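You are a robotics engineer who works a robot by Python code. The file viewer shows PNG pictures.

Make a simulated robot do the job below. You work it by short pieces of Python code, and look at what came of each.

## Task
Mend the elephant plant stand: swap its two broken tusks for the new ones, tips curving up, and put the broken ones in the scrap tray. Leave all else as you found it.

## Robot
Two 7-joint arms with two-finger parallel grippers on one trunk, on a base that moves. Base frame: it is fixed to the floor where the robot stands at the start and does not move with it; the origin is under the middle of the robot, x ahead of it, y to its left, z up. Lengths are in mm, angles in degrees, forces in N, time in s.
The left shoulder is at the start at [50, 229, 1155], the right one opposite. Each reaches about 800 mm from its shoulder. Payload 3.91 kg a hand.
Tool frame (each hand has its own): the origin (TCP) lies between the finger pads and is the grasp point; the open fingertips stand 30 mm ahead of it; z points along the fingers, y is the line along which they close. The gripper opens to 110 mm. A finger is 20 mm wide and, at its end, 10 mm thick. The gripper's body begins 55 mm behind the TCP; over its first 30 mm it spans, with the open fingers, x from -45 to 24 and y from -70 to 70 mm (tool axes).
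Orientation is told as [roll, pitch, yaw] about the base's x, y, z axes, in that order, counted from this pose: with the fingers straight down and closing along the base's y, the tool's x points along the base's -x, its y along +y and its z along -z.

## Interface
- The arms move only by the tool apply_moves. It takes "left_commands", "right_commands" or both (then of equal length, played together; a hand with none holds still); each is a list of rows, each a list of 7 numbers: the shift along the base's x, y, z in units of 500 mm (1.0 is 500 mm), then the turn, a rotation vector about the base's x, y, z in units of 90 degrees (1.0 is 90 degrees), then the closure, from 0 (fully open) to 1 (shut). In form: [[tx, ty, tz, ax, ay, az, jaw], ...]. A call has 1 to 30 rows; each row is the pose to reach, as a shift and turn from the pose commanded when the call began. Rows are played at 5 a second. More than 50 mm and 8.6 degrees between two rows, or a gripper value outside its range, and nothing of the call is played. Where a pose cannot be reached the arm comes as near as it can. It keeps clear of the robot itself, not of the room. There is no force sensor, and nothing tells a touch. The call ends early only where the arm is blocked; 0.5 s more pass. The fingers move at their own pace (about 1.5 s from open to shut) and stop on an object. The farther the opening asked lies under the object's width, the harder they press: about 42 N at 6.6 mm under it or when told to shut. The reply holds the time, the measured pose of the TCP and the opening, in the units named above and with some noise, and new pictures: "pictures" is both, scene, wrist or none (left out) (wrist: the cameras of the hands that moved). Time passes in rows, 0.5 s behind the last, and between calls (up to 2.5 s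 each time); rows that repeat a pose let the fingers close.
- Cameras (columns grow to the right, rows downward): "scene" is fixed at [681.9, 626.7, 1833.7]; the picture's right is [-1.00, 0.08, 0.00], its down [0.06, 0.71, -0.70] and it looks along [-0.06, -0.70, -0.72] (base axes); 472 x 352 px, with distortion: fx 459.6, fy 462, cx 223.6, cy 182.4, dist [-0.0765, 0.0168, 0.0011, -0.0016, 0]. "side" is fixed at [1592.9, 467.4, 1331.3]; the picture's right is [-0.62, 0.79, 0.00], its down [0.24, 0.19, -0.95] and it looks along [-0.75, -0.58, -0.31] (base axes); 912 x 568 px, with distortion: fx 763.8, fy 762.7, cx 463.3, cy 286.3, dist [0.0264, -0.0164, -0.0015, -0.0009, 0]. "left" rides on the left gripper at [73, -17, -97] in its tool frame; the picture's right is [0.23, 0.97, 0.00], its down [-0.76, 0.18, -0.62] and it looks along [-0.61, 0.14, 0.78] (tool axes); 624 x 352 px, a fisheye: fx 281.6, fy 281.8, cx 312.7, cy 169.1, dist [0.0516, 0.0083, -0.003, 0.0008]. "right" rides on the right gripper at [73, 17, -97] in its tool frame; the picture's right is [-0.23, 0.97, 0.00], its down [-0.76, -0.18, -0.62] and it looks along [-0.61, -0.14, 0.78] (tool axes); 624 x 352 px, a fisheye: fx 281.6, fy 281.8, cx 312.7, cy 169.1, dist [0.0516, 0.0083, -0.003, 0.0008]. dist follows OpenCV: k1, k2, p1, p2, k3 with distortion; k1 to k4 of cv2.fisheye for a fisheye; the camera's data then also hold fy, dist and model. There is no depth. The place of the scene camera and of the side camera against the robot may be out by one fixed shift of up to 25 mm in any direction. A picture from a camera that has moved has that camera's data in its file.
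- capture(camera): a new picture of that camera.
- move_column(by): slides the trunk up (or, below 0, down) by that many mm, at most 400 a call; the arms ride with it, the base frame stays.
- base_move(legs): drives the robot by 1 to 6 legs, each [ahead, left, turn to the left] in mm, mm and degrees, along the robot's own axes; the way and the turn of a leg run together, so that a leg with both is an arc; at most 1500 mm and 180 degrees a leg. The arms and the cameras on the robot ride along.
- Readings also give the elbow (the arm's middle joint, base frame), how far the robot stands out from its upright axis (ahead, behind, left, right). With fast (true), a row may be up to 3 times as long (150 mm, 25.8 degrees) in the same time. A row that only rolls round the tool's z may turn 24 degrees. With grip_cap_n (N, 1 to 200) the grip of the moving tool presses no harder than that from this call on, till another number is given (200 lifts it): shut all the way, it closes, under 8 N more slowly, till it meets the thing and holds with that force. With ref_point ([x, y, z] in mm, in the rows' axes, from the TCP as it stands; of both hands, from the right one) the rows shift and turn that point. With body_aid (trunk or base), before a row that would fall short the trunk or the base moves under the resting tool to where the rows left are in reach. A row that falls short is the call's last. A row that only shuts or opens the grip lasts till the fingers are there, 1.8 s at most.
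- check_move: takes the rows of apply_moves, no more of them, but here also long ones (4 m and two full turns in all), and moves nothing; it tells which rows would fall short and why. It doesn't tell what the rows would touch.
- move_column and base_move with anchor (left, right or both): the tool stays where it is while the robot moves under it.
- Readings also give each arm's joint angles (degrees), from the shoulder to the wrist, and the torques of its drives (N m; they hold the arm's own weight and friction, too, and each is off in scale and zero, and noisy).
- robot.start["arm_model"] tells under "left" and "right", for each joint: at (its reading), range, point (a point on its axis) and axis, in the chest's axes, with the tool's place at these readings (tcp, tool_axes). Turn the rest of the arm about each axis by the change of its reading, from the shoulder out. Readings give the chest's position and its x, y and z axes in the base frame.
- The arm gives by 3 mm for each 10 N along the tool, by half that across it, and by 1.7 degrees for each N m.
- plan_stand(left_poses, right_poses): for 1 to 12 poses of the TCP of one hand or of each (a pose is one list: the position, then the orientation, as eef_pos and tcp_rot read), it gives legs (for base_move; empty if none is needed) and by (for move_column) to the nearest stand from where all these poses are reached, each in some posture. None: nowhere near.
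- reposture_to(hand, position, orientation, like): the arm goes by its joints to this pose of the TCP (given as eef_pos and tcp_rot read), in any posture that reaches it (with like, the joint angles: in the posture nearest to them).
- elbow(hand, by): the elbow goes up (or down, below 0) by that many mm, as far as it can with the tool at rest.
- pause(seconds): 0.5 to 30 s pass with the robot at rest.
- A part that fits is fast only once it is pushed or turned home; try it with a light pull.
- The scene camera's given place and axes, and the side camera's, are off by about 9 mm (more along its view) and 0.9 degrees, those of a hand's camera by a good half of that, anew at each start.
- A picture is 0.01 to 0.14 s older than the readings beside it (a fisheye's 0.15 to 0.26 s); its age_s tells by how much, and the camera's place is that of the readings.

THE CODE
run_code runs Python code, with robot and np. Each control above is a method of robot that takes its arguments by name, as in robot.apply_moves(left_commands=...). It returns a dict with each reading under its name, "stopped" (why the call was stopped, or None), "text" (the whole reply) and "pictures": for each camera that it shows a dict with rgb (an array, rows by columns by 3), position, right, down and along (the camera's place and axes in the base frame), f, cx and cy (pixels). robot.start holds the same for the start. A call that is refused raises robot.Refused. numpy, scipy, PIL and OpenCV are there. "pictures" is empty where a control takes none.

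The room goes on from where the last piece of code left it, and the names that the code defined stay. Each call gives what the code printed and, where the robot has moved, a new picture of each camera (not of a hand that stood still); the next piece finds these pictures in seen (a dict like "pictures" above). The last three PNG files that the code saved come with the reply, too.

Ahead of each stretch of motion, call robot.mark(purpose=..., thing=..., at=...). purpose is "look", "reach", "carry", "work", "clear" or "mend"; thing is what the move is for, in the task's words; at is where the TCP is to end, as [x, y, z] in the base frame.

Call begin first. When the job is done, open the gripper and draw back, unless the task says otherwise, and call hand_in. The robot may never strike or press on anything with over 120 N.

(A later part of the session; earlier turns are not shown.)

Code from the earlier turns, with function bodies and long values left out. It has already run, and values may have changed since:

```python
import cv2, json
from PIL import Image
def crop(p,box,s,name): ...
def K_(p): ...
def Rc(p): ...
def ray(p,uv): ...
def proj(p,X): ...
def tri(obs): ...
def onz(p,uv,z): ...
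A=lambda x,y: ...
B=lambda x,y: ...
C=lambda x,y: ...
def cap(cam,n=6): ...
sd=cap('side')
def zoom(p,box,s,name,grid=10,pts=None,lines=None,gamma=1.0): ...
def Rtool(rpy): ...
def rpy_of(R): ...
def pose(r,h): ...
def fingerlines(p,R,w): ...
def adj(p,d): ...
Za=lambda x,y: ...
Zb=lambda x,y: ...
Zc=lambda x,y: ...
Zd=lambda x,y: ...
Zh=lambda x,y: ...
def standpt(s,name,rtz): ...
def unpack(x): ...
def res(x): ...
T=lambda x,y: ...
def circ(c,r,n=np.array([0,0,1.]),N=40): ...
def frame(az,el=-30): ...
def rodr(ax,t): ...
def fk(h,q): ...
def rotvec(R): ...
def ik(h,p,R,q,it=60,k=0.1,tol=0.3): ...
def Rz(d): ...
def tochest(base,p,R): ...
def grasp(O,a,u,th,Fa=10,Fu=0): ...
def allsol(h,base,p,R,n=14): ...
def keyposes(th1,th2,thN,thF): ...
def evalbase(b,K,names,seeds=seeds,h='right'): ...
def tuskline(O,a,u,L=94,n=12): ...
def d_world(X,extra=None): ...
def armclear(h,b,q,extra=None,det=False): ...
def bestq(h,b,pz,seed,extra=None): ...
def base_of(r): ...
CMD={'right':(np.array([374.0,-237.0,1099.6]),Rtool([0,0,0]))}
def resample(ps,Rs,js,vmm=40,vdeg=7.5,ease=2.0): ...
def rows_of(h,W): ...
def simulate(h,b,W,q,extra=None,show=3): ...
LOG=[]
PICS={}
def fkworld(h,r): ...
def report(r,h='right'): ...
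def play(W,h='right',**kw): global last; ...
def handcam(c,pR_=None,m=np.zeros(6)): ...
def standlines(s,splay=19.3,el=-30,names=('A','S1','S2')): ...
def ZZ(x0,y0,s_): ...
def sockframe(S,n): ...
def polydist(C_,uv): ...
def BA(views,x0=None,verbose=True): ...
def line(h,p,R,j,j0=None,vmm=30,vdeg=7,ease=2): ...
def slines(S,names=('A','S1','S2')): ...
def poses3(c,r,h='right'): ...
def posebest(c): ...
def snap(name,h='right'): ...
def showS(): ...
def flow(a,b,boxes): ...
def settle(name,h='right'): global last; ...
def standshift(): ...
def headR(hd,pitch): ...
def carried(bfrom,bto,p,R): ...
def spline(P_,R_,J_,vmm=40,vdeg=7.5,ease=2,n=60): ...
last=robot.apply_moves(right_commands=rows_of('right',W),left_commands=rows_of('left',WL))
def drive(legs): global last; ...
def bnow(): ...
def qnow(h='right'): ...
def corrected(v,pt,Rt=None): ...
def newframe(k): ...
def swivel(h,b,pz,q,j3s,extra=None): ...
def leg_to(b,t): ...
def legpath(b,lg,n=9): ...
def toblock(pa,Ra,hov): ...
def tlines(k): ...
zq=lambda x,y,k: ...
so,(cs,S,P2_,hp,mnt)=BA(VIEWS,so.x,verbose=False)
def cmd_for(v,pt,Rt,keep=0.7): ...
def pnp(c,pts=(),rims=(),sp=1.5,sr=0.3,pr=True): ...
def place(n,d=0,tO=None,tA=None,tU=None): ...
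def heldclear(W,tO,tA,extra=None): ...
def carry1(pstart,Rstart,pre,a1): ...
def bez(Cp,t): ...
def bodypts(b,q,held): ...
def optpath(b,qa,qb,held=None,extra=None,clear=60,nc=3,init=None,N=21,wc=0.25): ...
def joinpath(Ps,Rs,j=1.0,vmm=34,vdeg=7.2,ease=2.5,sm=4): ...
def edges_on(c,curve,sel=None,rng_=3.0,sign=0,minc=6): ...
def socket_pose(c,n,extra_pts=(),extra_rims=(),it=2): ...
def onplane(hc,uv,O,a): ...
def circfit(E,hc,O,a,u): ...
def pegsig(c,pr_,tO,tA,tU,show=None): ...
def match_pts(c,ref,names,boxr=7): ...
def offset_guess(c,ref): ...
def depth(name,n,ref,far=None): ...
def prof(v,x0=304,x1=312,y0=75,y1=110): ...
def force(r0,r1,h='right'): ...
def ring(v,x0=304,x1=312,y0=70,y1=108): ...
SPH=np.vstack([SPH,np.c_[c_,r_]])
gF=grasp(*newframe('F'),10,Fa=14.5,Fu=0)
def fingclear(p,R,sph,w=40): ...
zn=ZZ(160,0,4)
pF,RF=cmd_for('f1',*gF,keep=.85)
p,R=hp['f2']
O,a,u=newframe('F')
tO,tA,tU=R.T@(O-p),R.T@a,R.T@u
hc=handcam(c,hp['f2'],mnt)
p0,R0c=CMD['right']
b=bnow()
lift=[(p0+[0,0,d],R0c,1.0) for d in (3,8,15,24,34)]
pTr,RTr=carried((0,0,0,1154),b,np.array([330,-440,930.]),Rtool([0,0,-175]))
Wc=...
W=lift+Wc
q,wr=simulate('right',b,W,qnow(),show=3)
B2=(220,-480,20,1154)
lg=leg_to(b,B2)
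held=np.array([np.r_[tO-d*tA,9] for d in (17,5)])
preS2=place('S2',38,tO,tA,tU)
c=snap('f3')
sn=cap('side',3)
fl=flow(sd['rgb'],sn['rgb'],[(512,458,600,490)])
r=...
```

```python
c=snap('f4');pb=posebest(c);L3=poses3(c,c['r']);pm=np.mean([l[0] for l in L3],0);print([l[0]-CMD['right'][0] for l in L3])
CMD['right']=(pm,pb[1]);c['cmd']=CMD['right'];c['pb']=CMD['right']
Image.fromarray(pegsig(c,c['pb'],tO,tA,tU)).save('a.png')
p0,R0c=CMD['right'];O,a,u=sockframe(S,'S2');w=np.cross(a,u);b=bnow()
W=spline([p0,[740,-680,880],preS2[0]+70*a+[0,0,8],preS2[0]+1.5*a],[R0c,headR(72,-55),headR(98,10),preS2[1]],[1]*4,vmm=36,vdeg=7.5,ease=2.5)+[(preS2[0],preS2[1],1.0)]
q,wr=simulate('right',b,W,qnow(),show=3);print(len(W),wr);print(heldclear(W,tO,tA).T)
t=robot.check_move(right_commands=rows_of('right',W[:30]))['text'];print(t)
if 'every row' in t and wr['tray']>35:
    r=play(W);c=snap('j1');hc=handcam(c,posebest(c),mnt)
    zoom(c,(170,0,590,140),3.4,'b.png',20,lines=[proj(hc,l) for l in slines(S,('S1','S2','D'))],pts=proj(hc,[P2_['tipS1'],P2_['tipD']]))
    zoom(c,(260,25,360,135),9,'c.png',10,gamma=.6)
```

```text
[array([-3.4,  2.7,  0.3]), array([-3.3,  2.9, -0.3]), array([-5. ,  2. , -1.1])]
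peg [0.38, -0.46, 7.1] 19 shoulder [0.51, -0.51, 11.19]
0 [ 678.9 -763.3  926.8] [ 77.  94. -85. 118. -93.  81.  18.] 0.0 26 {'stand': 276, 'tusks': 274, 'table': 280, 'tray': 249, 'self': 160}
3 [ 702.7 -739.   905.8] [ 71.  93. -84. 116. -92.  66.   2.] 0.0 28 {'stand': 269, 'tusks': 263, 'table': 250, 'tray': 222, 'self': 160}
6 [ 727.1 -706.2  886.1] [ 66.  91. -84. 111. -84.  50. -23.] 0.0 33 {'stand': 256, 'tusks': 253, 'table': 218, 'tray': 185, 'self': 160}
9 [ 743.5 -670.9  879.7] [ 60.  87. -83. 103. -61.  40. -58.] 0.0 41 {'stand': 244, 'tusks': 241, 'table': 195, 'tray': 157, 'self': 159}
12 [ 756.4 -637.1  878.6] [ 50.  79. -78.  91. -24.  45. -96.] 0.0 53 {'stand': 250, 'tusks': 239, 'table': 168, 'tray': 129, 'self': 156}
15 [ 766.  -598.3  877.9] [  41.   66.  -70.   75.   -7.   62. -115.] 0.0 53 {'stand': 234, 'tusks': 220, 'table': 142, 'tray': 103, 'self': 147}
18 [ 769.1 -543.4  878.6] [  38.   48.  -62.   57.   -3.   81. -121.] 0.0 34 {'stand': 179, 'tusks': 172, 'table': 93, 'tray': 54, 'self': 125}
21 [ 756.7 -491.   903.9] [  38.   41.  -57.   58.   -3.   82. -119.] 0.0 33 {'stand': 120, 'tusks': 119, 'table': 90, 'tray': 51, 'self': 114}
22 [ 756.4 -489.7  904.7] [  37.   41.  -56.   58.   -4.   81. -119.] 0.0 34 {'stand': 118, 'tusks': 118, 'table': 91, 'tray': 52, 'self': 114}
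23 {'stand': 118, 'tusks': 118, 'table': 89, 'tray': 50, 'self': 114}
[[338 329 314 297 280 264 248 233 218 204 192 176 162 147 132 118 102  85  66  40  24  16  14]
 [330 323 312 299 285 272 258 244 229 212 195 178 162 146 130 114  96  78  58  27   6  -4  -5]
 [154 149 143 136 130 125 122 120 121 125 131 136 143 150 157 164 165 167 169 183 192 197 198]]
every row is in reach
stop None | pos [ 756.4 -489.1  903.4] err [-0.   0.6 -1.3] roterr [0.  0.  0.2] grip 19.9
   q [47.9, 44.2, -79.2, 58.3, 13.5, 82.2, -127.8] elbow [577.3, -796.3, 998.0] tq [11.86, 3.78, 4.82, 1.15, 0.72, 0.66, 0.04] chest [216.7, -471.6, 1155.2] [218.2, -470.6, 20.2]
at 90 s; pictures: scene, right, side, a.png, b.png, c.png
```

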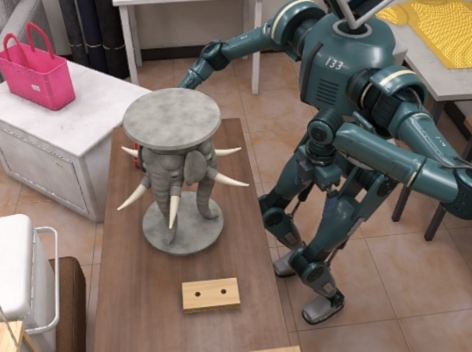

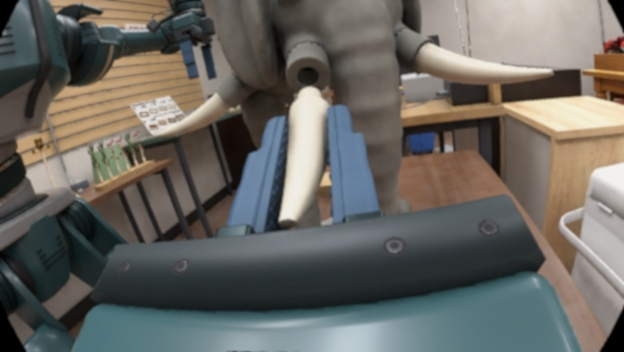

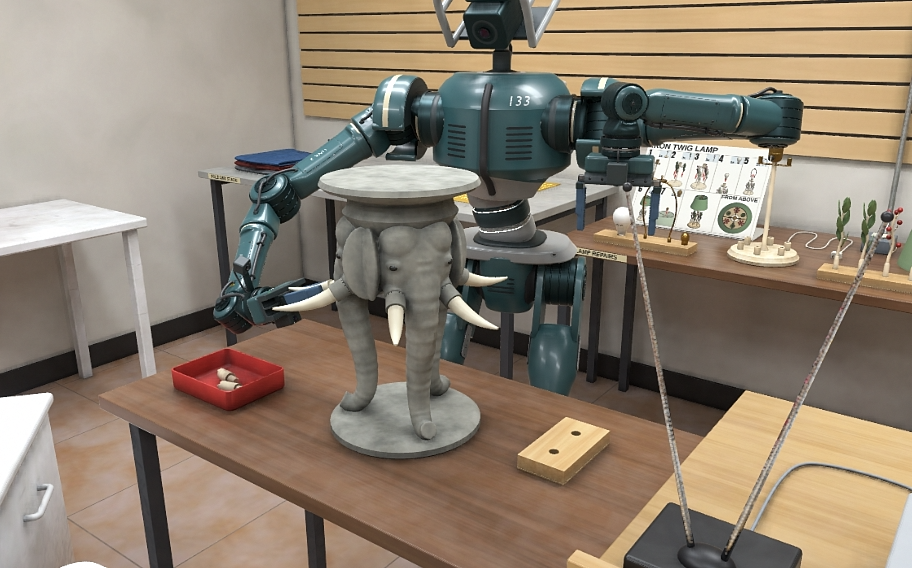

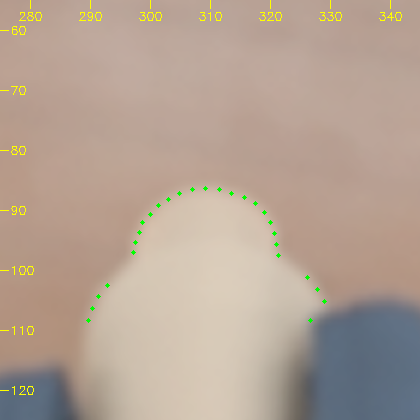

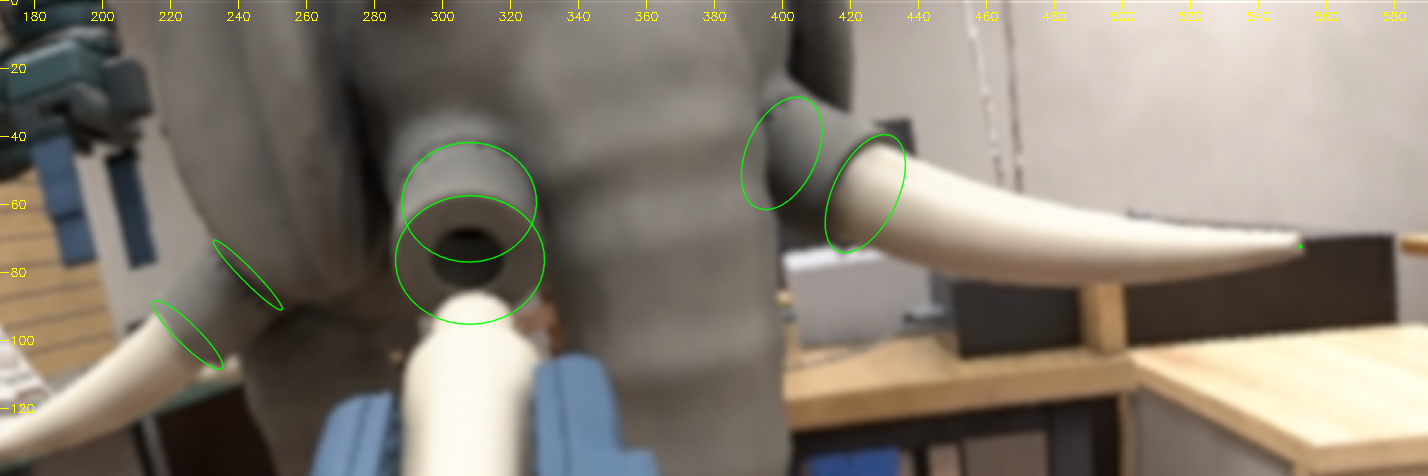

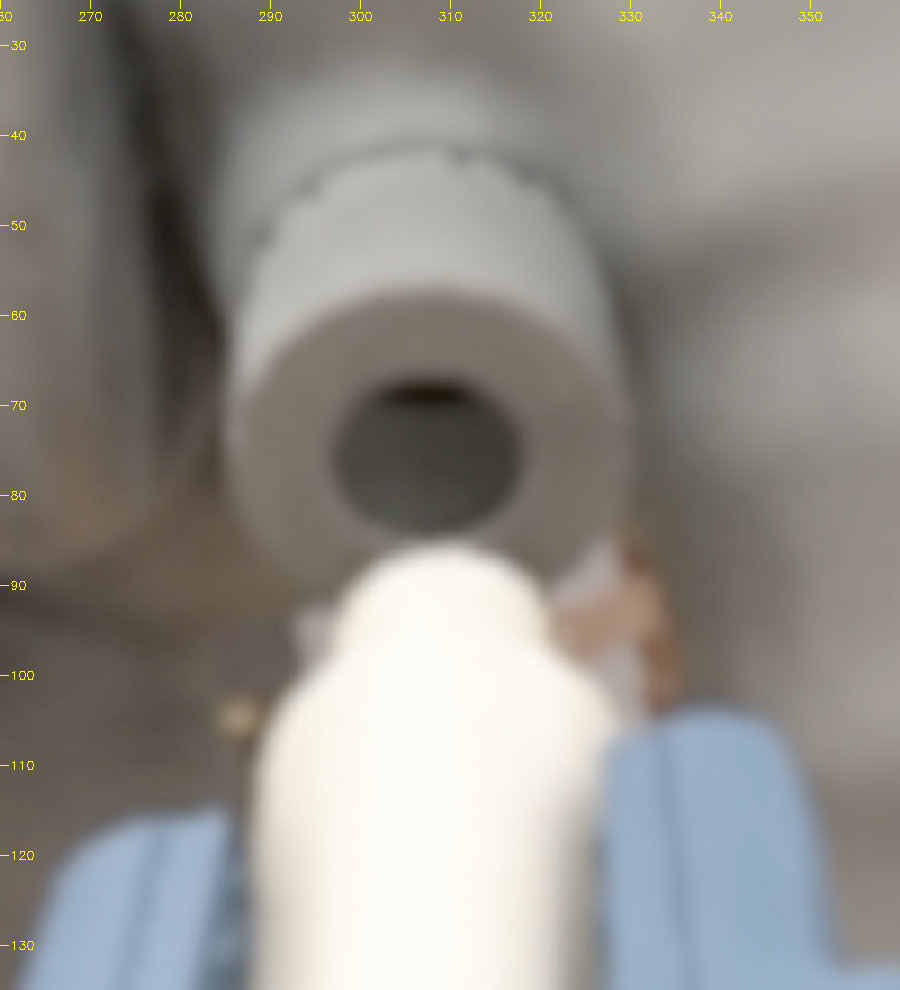

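```python
zb=ZZ(170,0,3.4);OD,aD,uD=sockframe(S,'D');O1,a1,u1=sockframe(S,'S1')
zoom(c,(405,25,565,95),8,'a.png',10,gamma=.85);zoom(c,(140,65,260,150),9,'b.png',10,gamma=.8)
pr_,e1,e2=socket_pose(c,'S2',[(P2_['tipD'],zb(1298,243),.7)])
hp['j1']=pr_;hc=handcam(c,pr_,mnt);p,R=pr_
print('hole',circfit(e2,hc,O,a,u),'rim',circfit(e1,hc,O,a,u));_=pegsig(c,pr_,tO,tA,tU)
Ot=p+R@tO;At=R@tA;print('peg end in socket frame',np.round((Ot-17*At-O)@np.c_[a,u,w],2).tolist(),'axis',np.degrees(At@np.c_[u,w]),'roll',np.degrees((R@tU)@w))
zoom(c,(275,40,345,125),9,'c.png',10,pts=np.vstack([e1,e2]),gamma=.7)
```

```text
pnp d [0.3, -0.08, -0.3, 0.0, 0.06, 0.0] res [-0.1  0.1 -1.2 -0.5  0.1  0.4  0.2  0.1  0.1 -0.   0.1  0.3 -0.   0.2 -0.1 -0.2  0.1 -0.8]
hole [0.4, -0.01, 7.02] rim [0.88, -0.15, 13.66]
peg [0.83, -0.41, 7.01] 19 shoulder [1.15, -0.45, 10.99]
peg end in socket frame [20.95, -1.05, -0.33] axis [-0.1 -0.1] roll -0.12283200685952012
at 90 s; pictures: a.png, b.png, c.png
```

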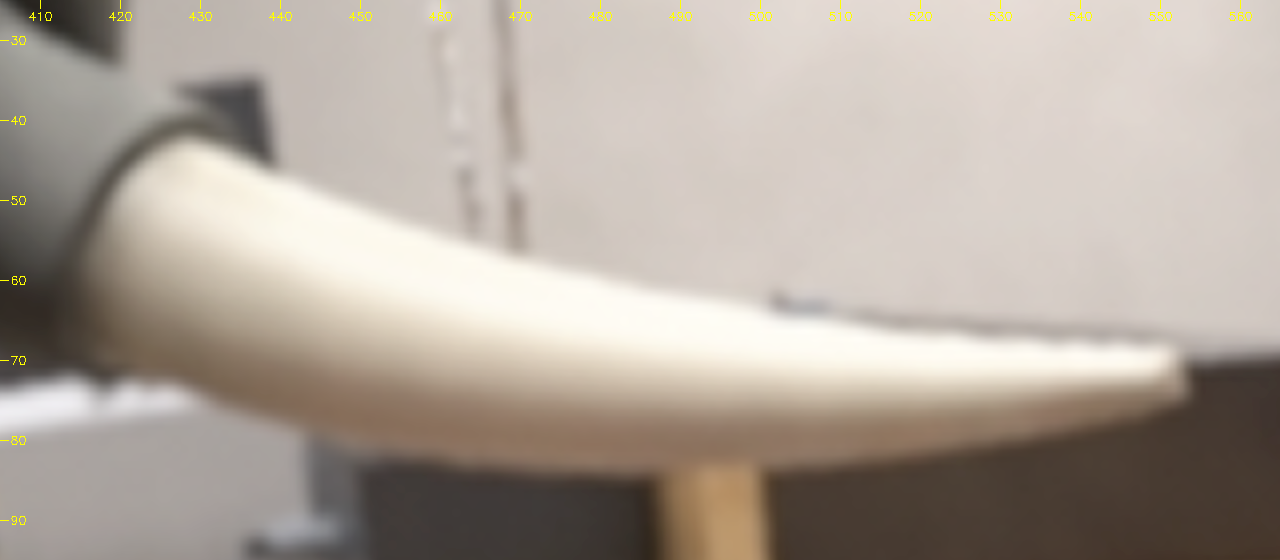

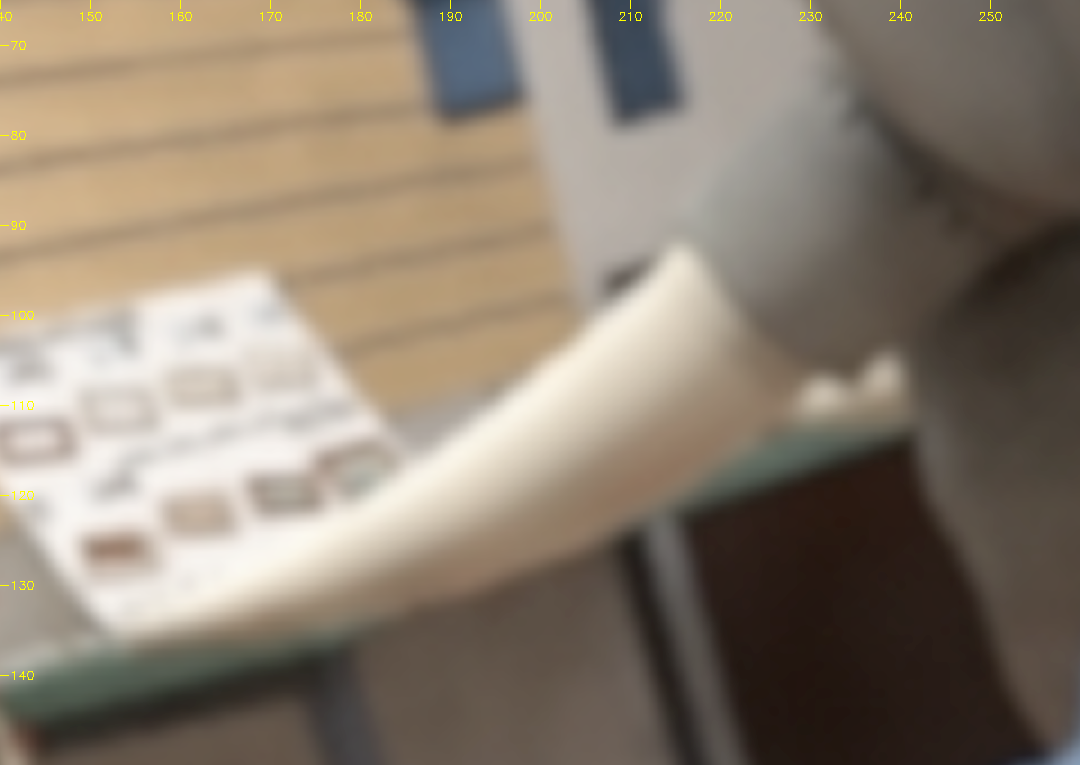

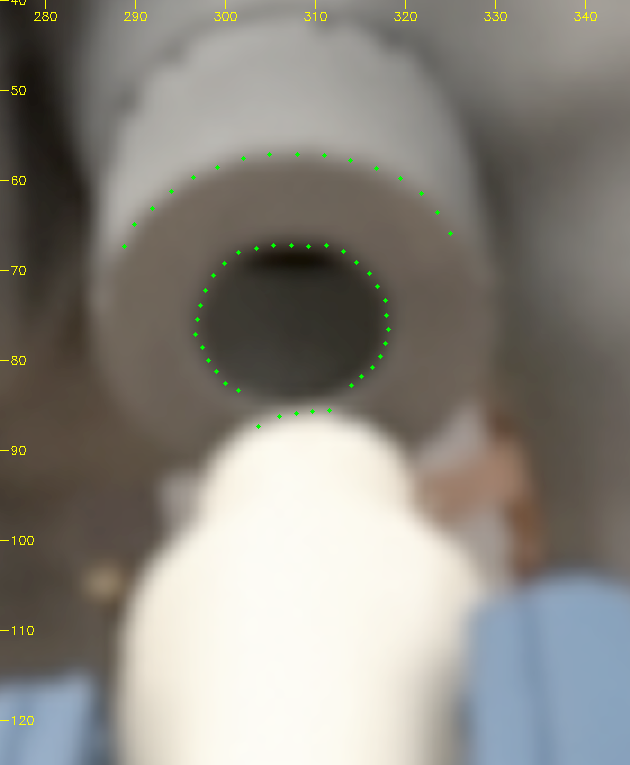

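```python
tO=tO-0.43*np.cross(tA,tU)-0.15*tU
p0,R0c=CMD['right'];dl=1.3*u+0.75*w
robot.mark(purpose='work',thing='second new tusk into the right-hand socket',at=(p0-38*a+dl).tolist())
r=play([(p0+f*(-16.5*a)+g*dl,R0c,1.0) for f,g in ((.2,.4),(.5,.8),(.8,1),(.96,1),(1,1))])
c=snap('j2');hc=handcam(c,offset_guess(c,'j1'),mnt)
def track(c0,c1,uv0,uv1,r=9):
    g0=cv2.cvtColor(c0['rgb'],cv2.COLOR_RGB2GRAY).astype(np.float32);g1_=cv2.cvtColor(c1['rgb'],cv2.COLOR_RGB2GRAY).astype(np.float32)
    T_=cv2.getRectSubPix(g0,(2*r+1,2*r+1),tuple(map(float,uv0)));return T_
td=proj(hc,P2_['tipD'])[0];x0,y0=int(td[0])-22,int(td[1])-12;print(td,x0,y0)
zoom(c,(x0,y0,x0+35,y0+25),16,'b.png',10,pts=[td])
zoom(c,(270,45,350,130),10,'a.png',10,gamma=.6)
```

```text
stop None | pos [ 752.1 -476.2  913.4] err [-0.7  0.3 -0.7] roterr [-0.1 -0.  -0. ] grip 19.9
   q [48.2, 44.8, -78.7, 62.0, 13.3, 78.9, -127.7] elbow [580.3, -797.1, 1001.7] tq [11.23, 3.4, 5.12, 1.19, 0.76, 0.73, 0.08] chest [216.7, -471.5, 1155.2] [218.2, -470.6, 20.2]
[568.8  90.5] 546 78
at 92 s; pictures: scene, right, side, b.png, a.png
```

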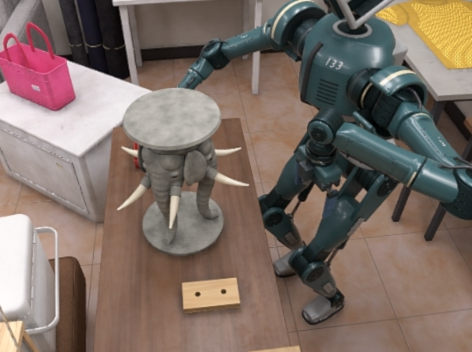

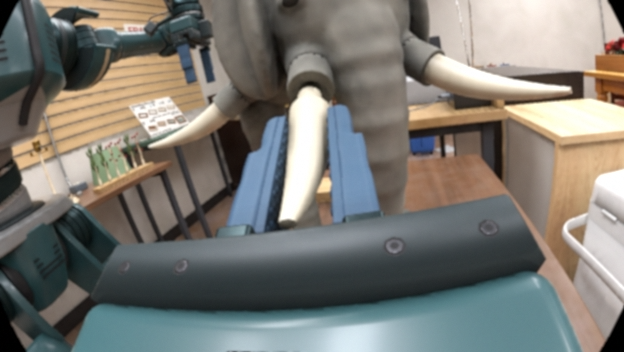

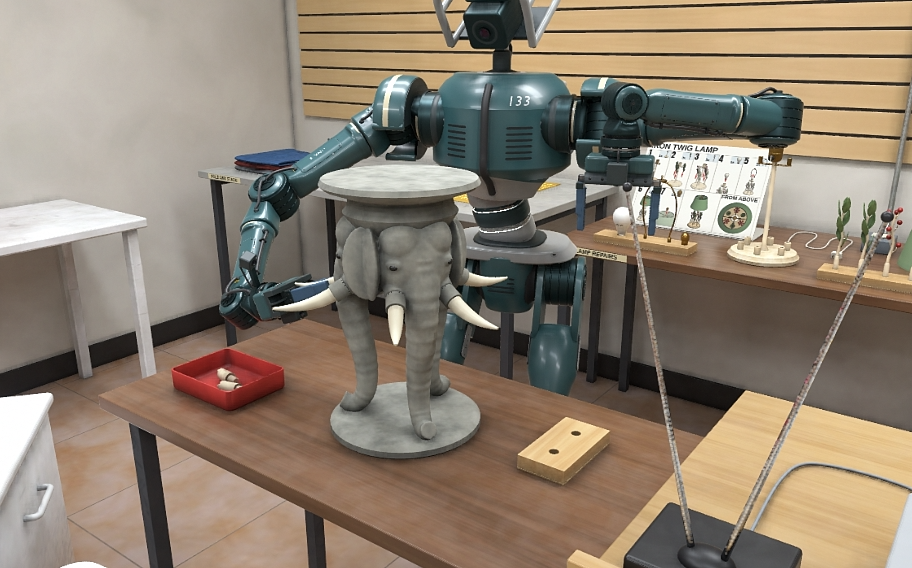

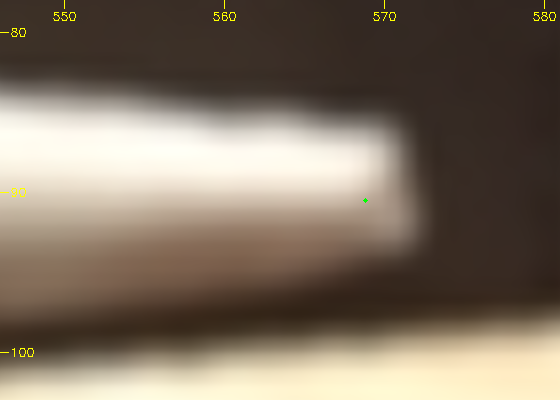

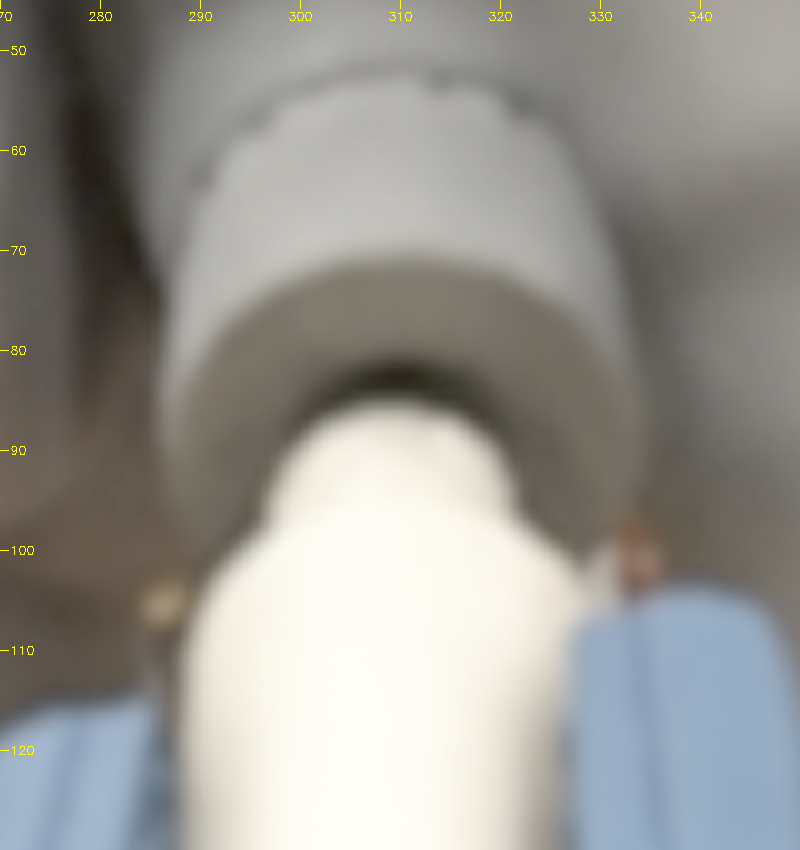

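```python
pr_,e1,e2=socket_pose(c,'S2',[(P2_['tipD'],(570.3,89.6),.7)])
hp['j2']=pr_;hc=handcam(c,pr_,mnt);p,R=pr_;Ot=p+R@tO;At=R@tA
rf=circfit(e1,hc,O,a,u);print('rim',rf);_=pegsig(c,pr_,tO,tA,tU)
off=(Ot-17*At-O)@np.c_[a,u,w];print('peg end in socket frame',np.round(off,2).tolist())
if abs(off[1])<1.5 and abs(off[2])<1.5 and 2<off[0]<7:
    pI=CMD['right'][0]-0.8*(off[1]-0.3)*u-0.7*(off[2]-rf[1])*w;RI=CMD['right'][1]
    r=play([(pI-d*a,RI,1.0) for d in (1.5,4,6.5,9,10)])
    c=depth('j3','S2','j2');print(standshift())
    zoom(c,(270,45,350,130),10,'a.png',10,gamma=.6)
```

```text
pnp d [0.09, 0.99, -0.92, -0.01, 0.04, 0.03] res [-0.2  0.1 -1.3 -0.9  0.3  0.2  0.1  0.3  0.1  0.1  0.3 -0.   0.  -0.1  0.   0.2  0.1 -0.2 -0.7]
rim [0.74, -0.14, 13.79]
peg [0.8, -0.02, 7.2] 19 shoulder [0.79, 0.01, 11.23]
peg end in socket frame [4.11, -0.27, 0.54]
stop None | pos [ 750.7 -469.8  918.5] err [-0.7 -1.6 -0.9] roterr [-0.3 -0.   0. ] grip 19.9
   q [48.6, 45.0, -78.5, 63.9, 13.1, 76.9, -127.5] elbow [581.7, -800.2, 1004.8] tq [12.42, 3.49, 6.35, 1.7, 1.23, 1.07, 0.11] chest [218.1, -469.7, 1156.6] [218.3, -470.6, 20.2]
j3 shoulder in socket frame [11.96, -0.12, 0.07] corr [0.22, 0.17, 0.04]
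([[0.37, 0.41], [0.08, 0.05]], [[-0.02, 0.13], [-0.0, 0.07]])
at 93 s; pictures: scene, right, side, a.png
```

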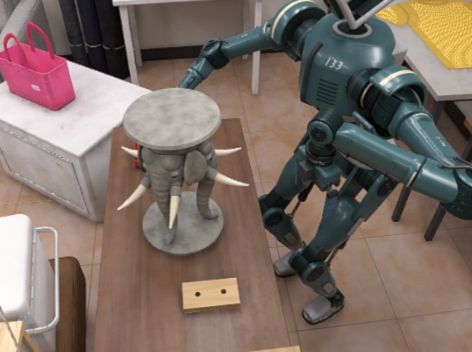

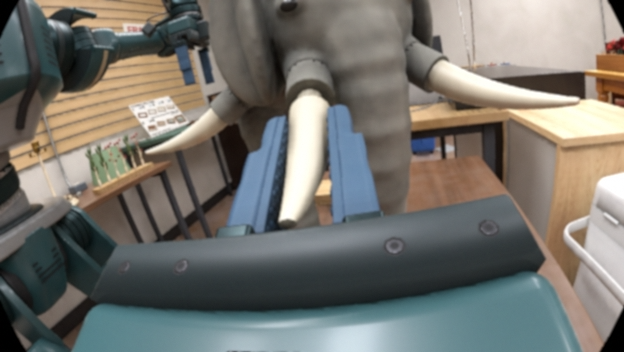

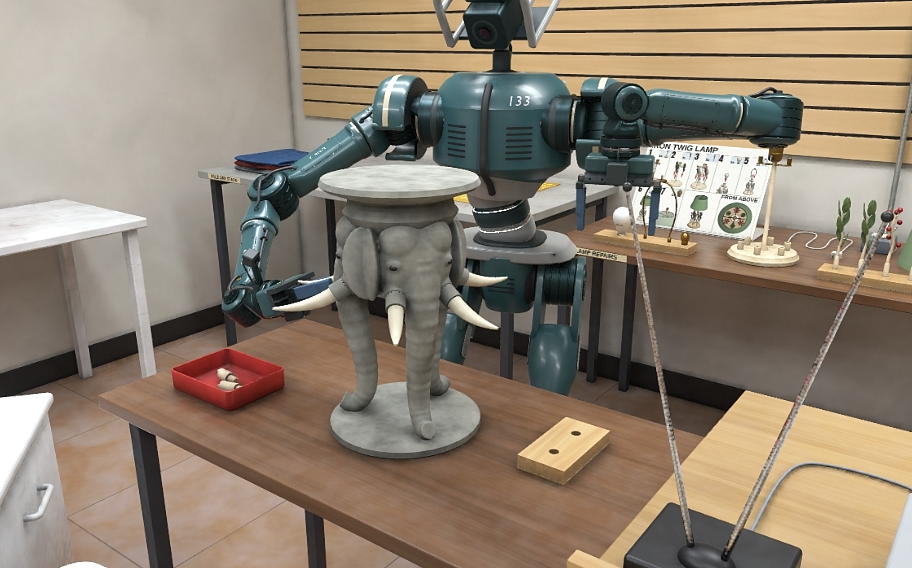

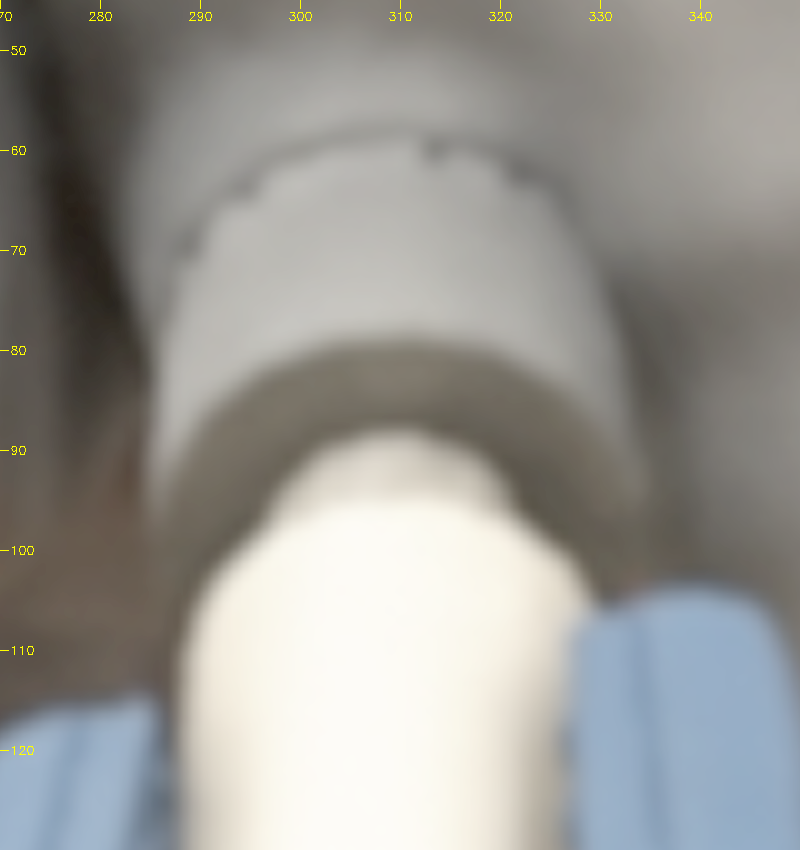

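```python
rfree=LOG[-2]
r=play([(pI-d*a,RI,1.0) for d in (13,16.5,20,22.5,24.5,25.7,26)])
c=depth('j4','S2','j3');print(standshift(),force(rfree,r)@np.c_[a,u,w])
for v in ('g2','i5','j4'): print(v,ring(v,305,313,72,112))
Image.fromarray(np.hstack([zoom(PICS[v],(272,55,347,130),6.5,None,10,gamma=.6) for v in ('g2','i5','j4')])).save('a.png')
```

```text
stop None | pos [ 748.8 -457.   925.6] err [ 0.3 -2.3 -1.8] roterr [-0.4  0.   0.1] grip 19.9
   q [49.9, 45.0, -79.8, 66.0, 14.2, 74.6, -128.1] elbow [586.7, -796.4, 1007.1] tq [14.85, 0.8, 7.44, 3.32, 1.6, 0.97, -0.03] chest [218.3, -470.5, 1154.6] [218.3, -470.7, 20.2]
j4 shoulder in socket frame [-0.56, -0.18, -0.04] corr [1.85, 0.18, -0.0]
([[0.34, 0.34], [0.1, 0.06]], [[-0.02, 0.12], [-0.05, 0.05]]) [-8.   3.2 -1.6]
g2 (np.float64(97.3), np.float64(101.75), np.float64(4.45))
i5 (np.float64(84.9), np.float64(89.4), np.float64(4.5))
j4 (np.float64(90.8), np.float64(94.85), np.float64(4.05))
at 95 s; pictures: scene, right, side, a.png
```

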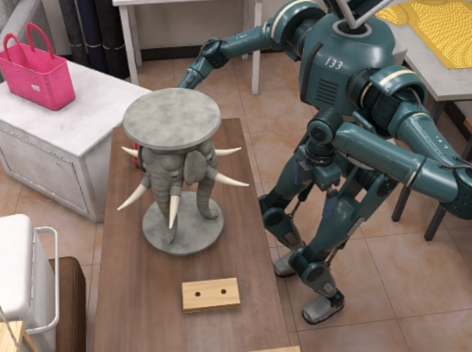

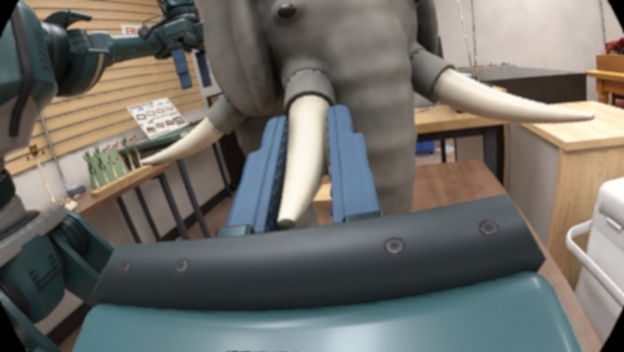

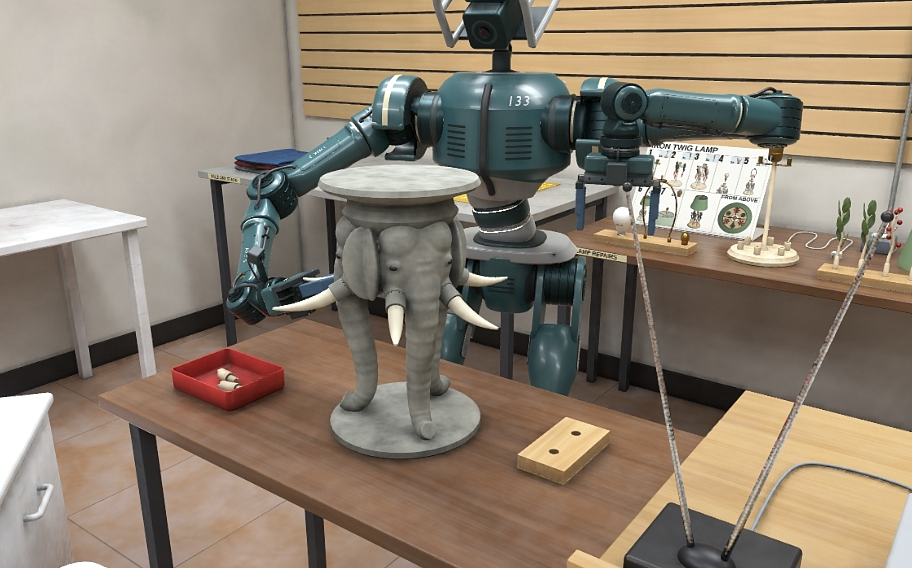

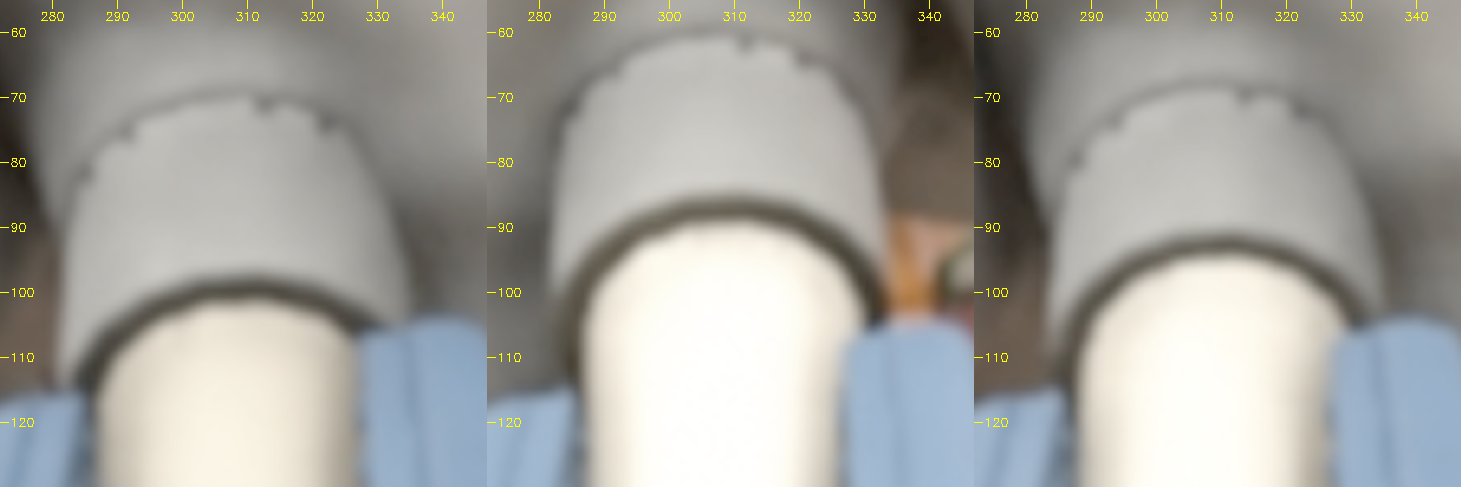

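```python
r=play([(pI-d*a,RI,1.0) for d in (24,21.8,20.3,19.7,19.6)]);snap('j5');print(force(rfree,r)@np.c_[a,u,w],ring('j5',305,313,72,112))
```

```text
stop None | pos [ 748.6 -457.   925.2] err [-1.   3.1  1. ] roterr [-0.3  0.   0.1] grip 19.9
   q [49.7, 44.9, -79.6, 65.6, 14.2, 75.0, -128.0] elbow [584.2, -796.1, 1006.3] tq [13.13, 4.93, 6.55, 0.81, 1.48, 0.84, -0.01] chest [218.3, -470.2, 1155.7] [218.2, -470.5, 20.2]
[ 0.8  4.3 -1.6] (np.float64(90.3), np.float64(94.85), np.float64(4.55))
at 96 s; pictures: scene, side
```

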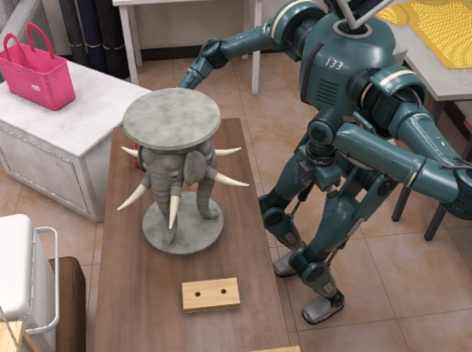

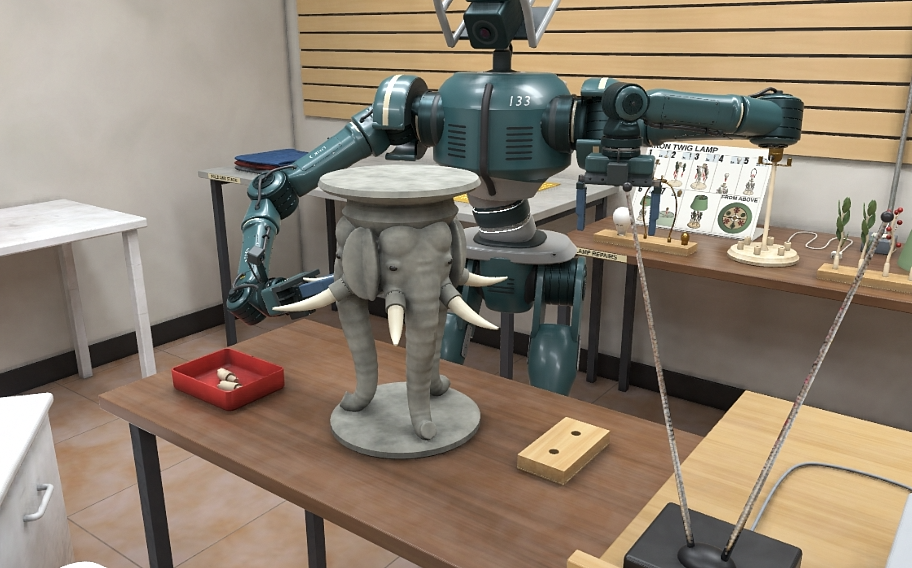

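```python
pRel=pI-22*a
r=play([(pI-d*a,RI,1.0) for d in (22.5,25,25.5,23,22)]+[(pRel,RI,0.62)])
snap('j6');print(ring('j6',305,313,72,112))
hd=np.r_[a[:2],0];hd/=np.linalg.norm(hd)
pOut=pRel+150*hd+[0,0,5]
Rout=headR(100,8)
W=spline([pRel,pRel+50*hd+[0,0,-6],pRel+100*hd+[0,0,-4],pOut],[RI,RI,RI,Rout],[.62,.62,.5,0.0],vmm=22,vdeg=5,ease=2)
c_,r_=tuskline(O,a,u);own=np.c_[c_,r_]
print([fingclear(p,R,np.vstack([own,SPH]),110*(1-j)) for p,R,j in W]);q,wr=simulate('right',bnow(),W,qnow(),show=0);print(wr)
t=robot.check_move(right_commands=rows_of('right',W))['text'];print(t)
if r['right_grip_width']>36 and 'every row' in t and wr['tray']>30:
    robot.mark(purpose='clear',thing='second new tusk',at=pOut.tolist())
    r=play(W+[(pOut,Rout,0.0)]);c=snap('e1');hc=handcam(c,posebest(c),mnt)
    zoom(c,(150,0,520,180),4,'a.png',20,pts=proj(hc,[P2_['tipS1'],P2_['tipS2'],P2_['tipD']]))
    sn=cap('side',5);zoom(sn,(160,150,620,500),3,'b.png',20,pts=proj(cs['sd'],[P2_['tipS1'],P2_['tipS2']]))
    zoom(cap('scene',5),(100,70,280,330),4.5,'c.png',20)
    print(standshift())
```

```text
stop None | pos [ 750.2 -458.   924. ] err [ 1.   0.  -1.4] roterr [-0.2  0.   0. ] grip 42.0
   q [49.7, 44.6, -79.4, 65.1, 14.0, 75.2, -127.8] elbow [585.6, -796.7, 1008.1] tq [10.84, 2.91, 4.85, 1.15, 0.69, 0.67, -0.01] chest [218.4, -470.7, 1155.8] [218.3, -470.6, 20.2]
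(np.float64(93.85), np.float64(98.2), np.float64(4.35))
[10, 11, 13, 16, 21, 28, 45, 64, 76, 82]
{'stand': 92, 'tusks': 91, 'table': 105, 'tray': 66, 'self': 122}
every row is in reach
stop None | pos [ 781.1 -604.1  929.4] err [-0.3  0.5 -1. ] roterr [-0.   0.1  0. ] grip 110.1
   q [52.0, 59.8, -80.3, 60.3, 7.2, 84.9, -120.7] elbow [562.4, -863.0, 1053.3] tq [10.16, 5.2, 5.19, 0.26, 0.92, 0.69, 0.06] chest [218.3, -470.1, 1155.9] [218.2, -470.6, 20.2]
([[-0.11, 0.18], [-0.01, 0.03]], [[-0.28, 0.27], [0.01, 0.03]])
at 100 s; pictures: scene, right, side, a.png, b.png, c.png
```

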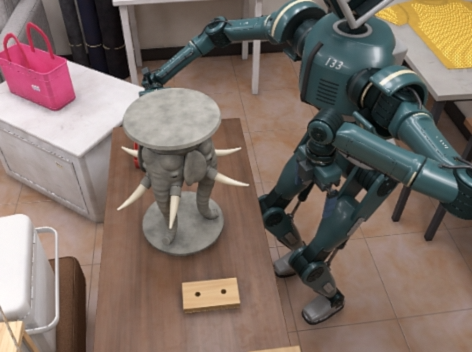

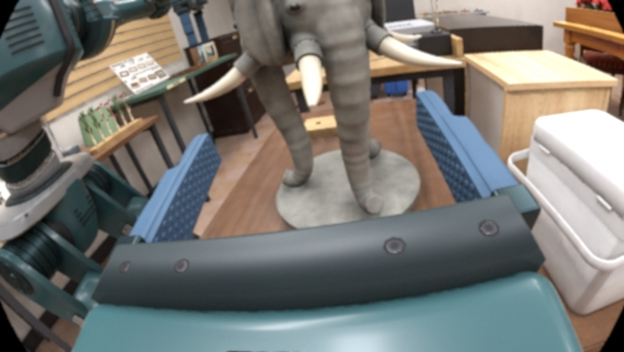

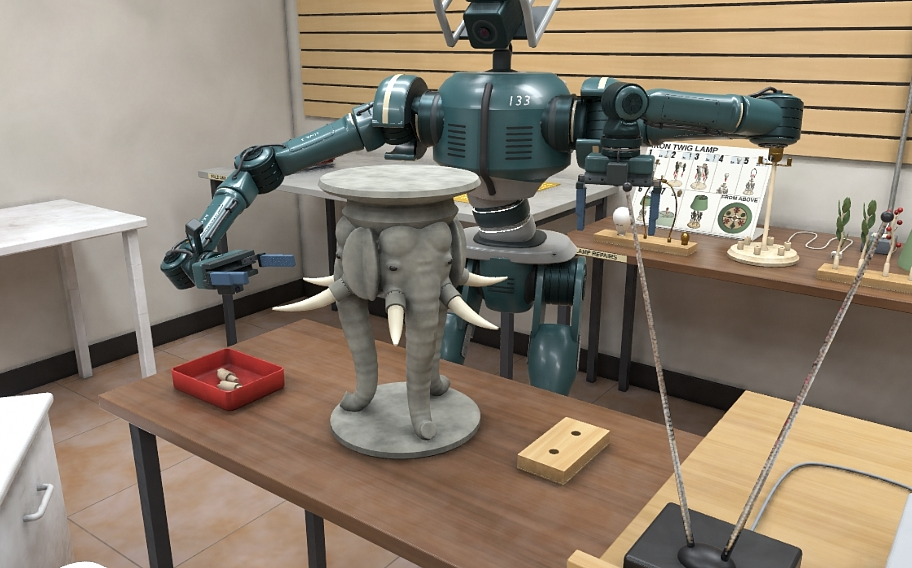

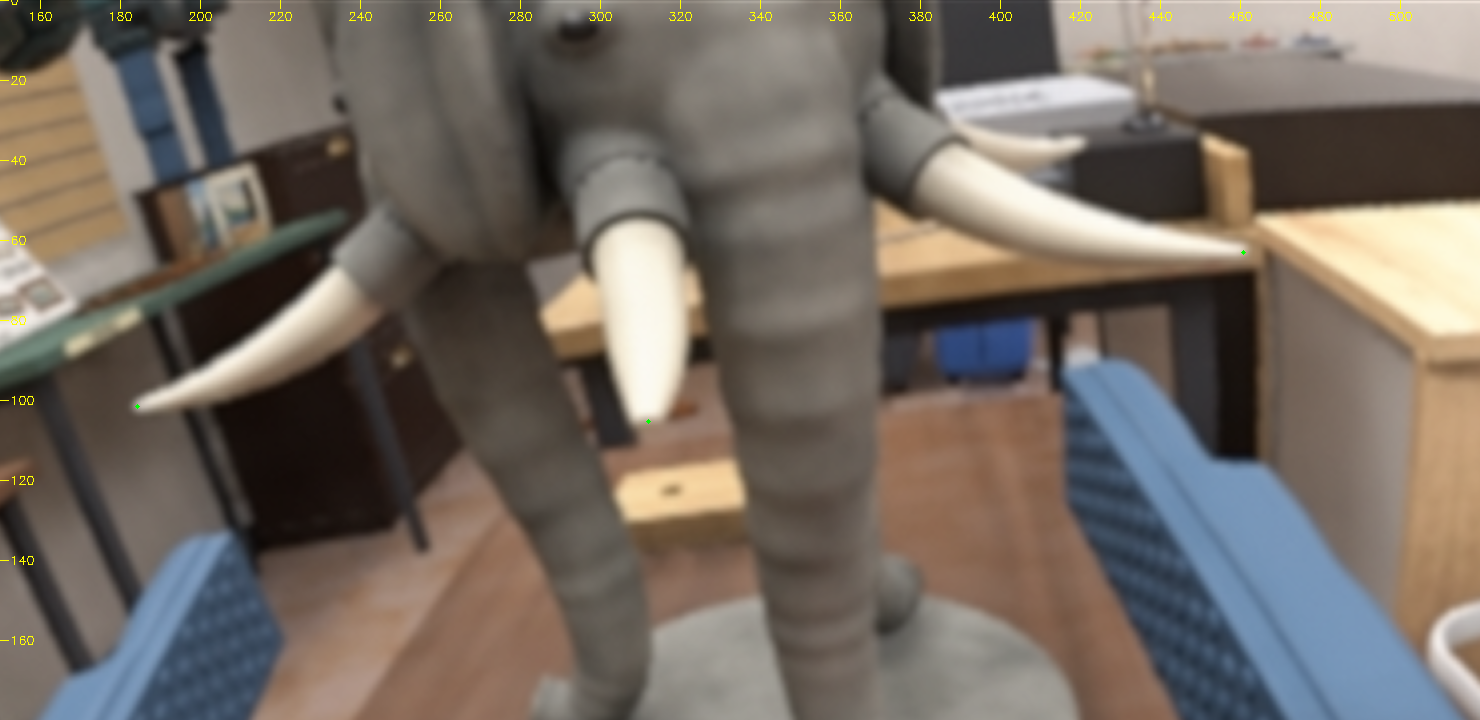

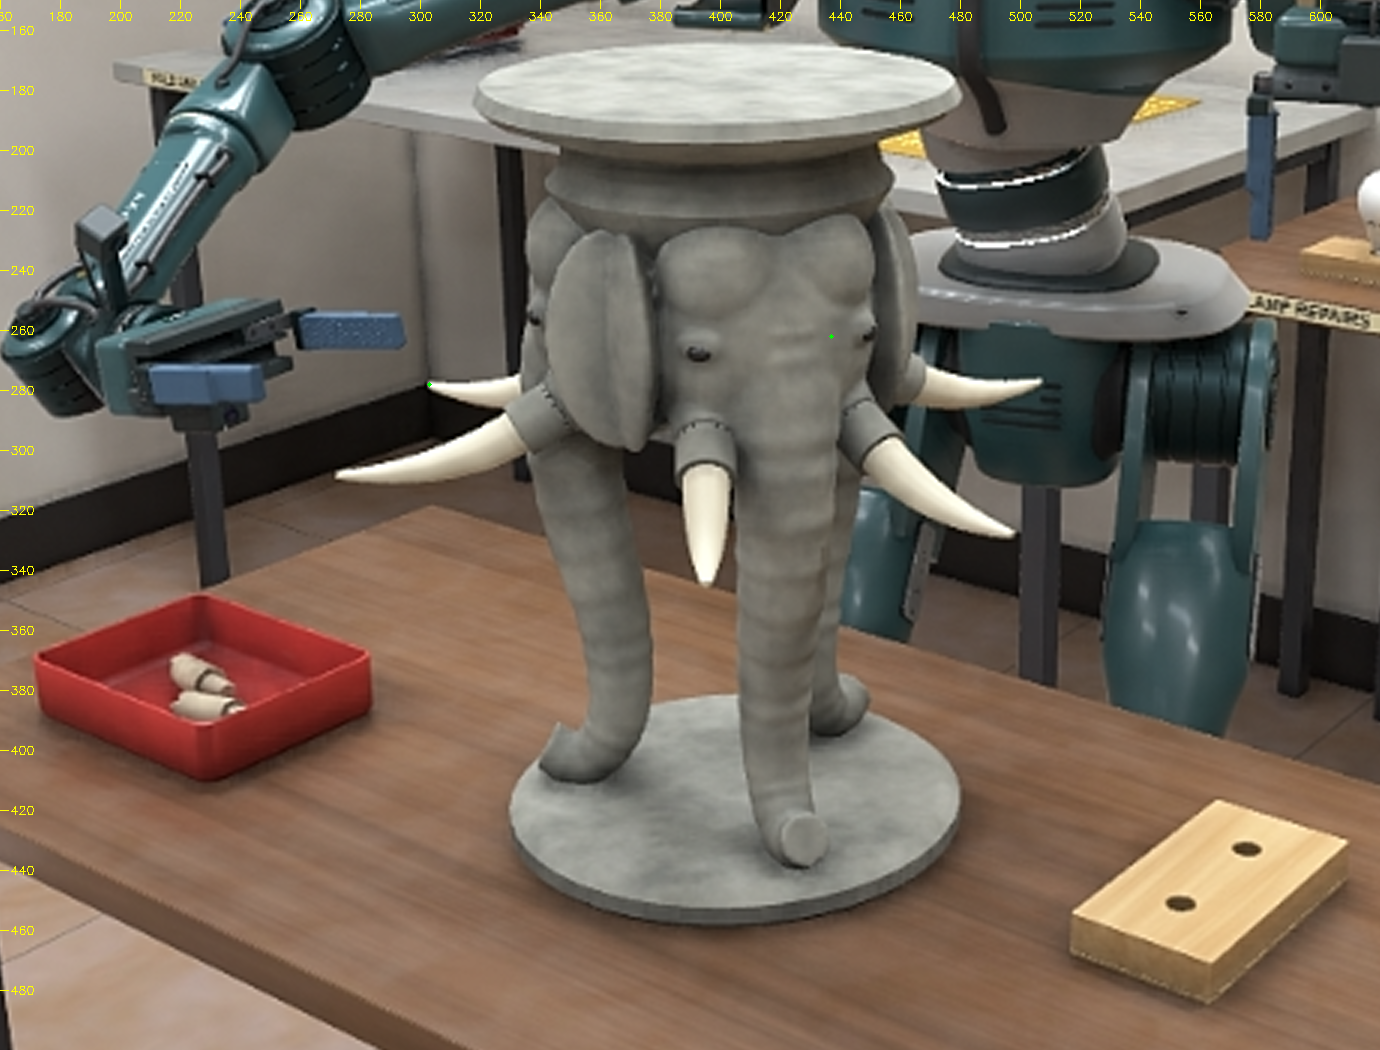

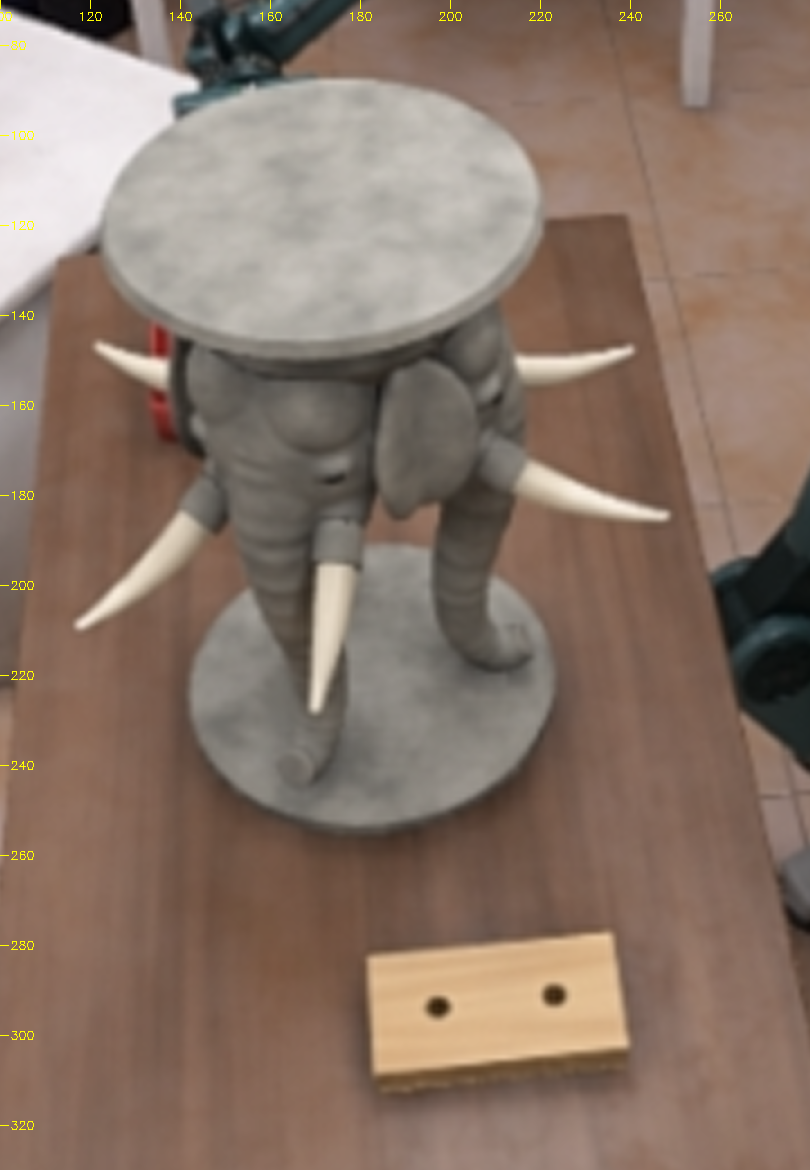

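Request:
hand_in()

```text
Handed in.
```

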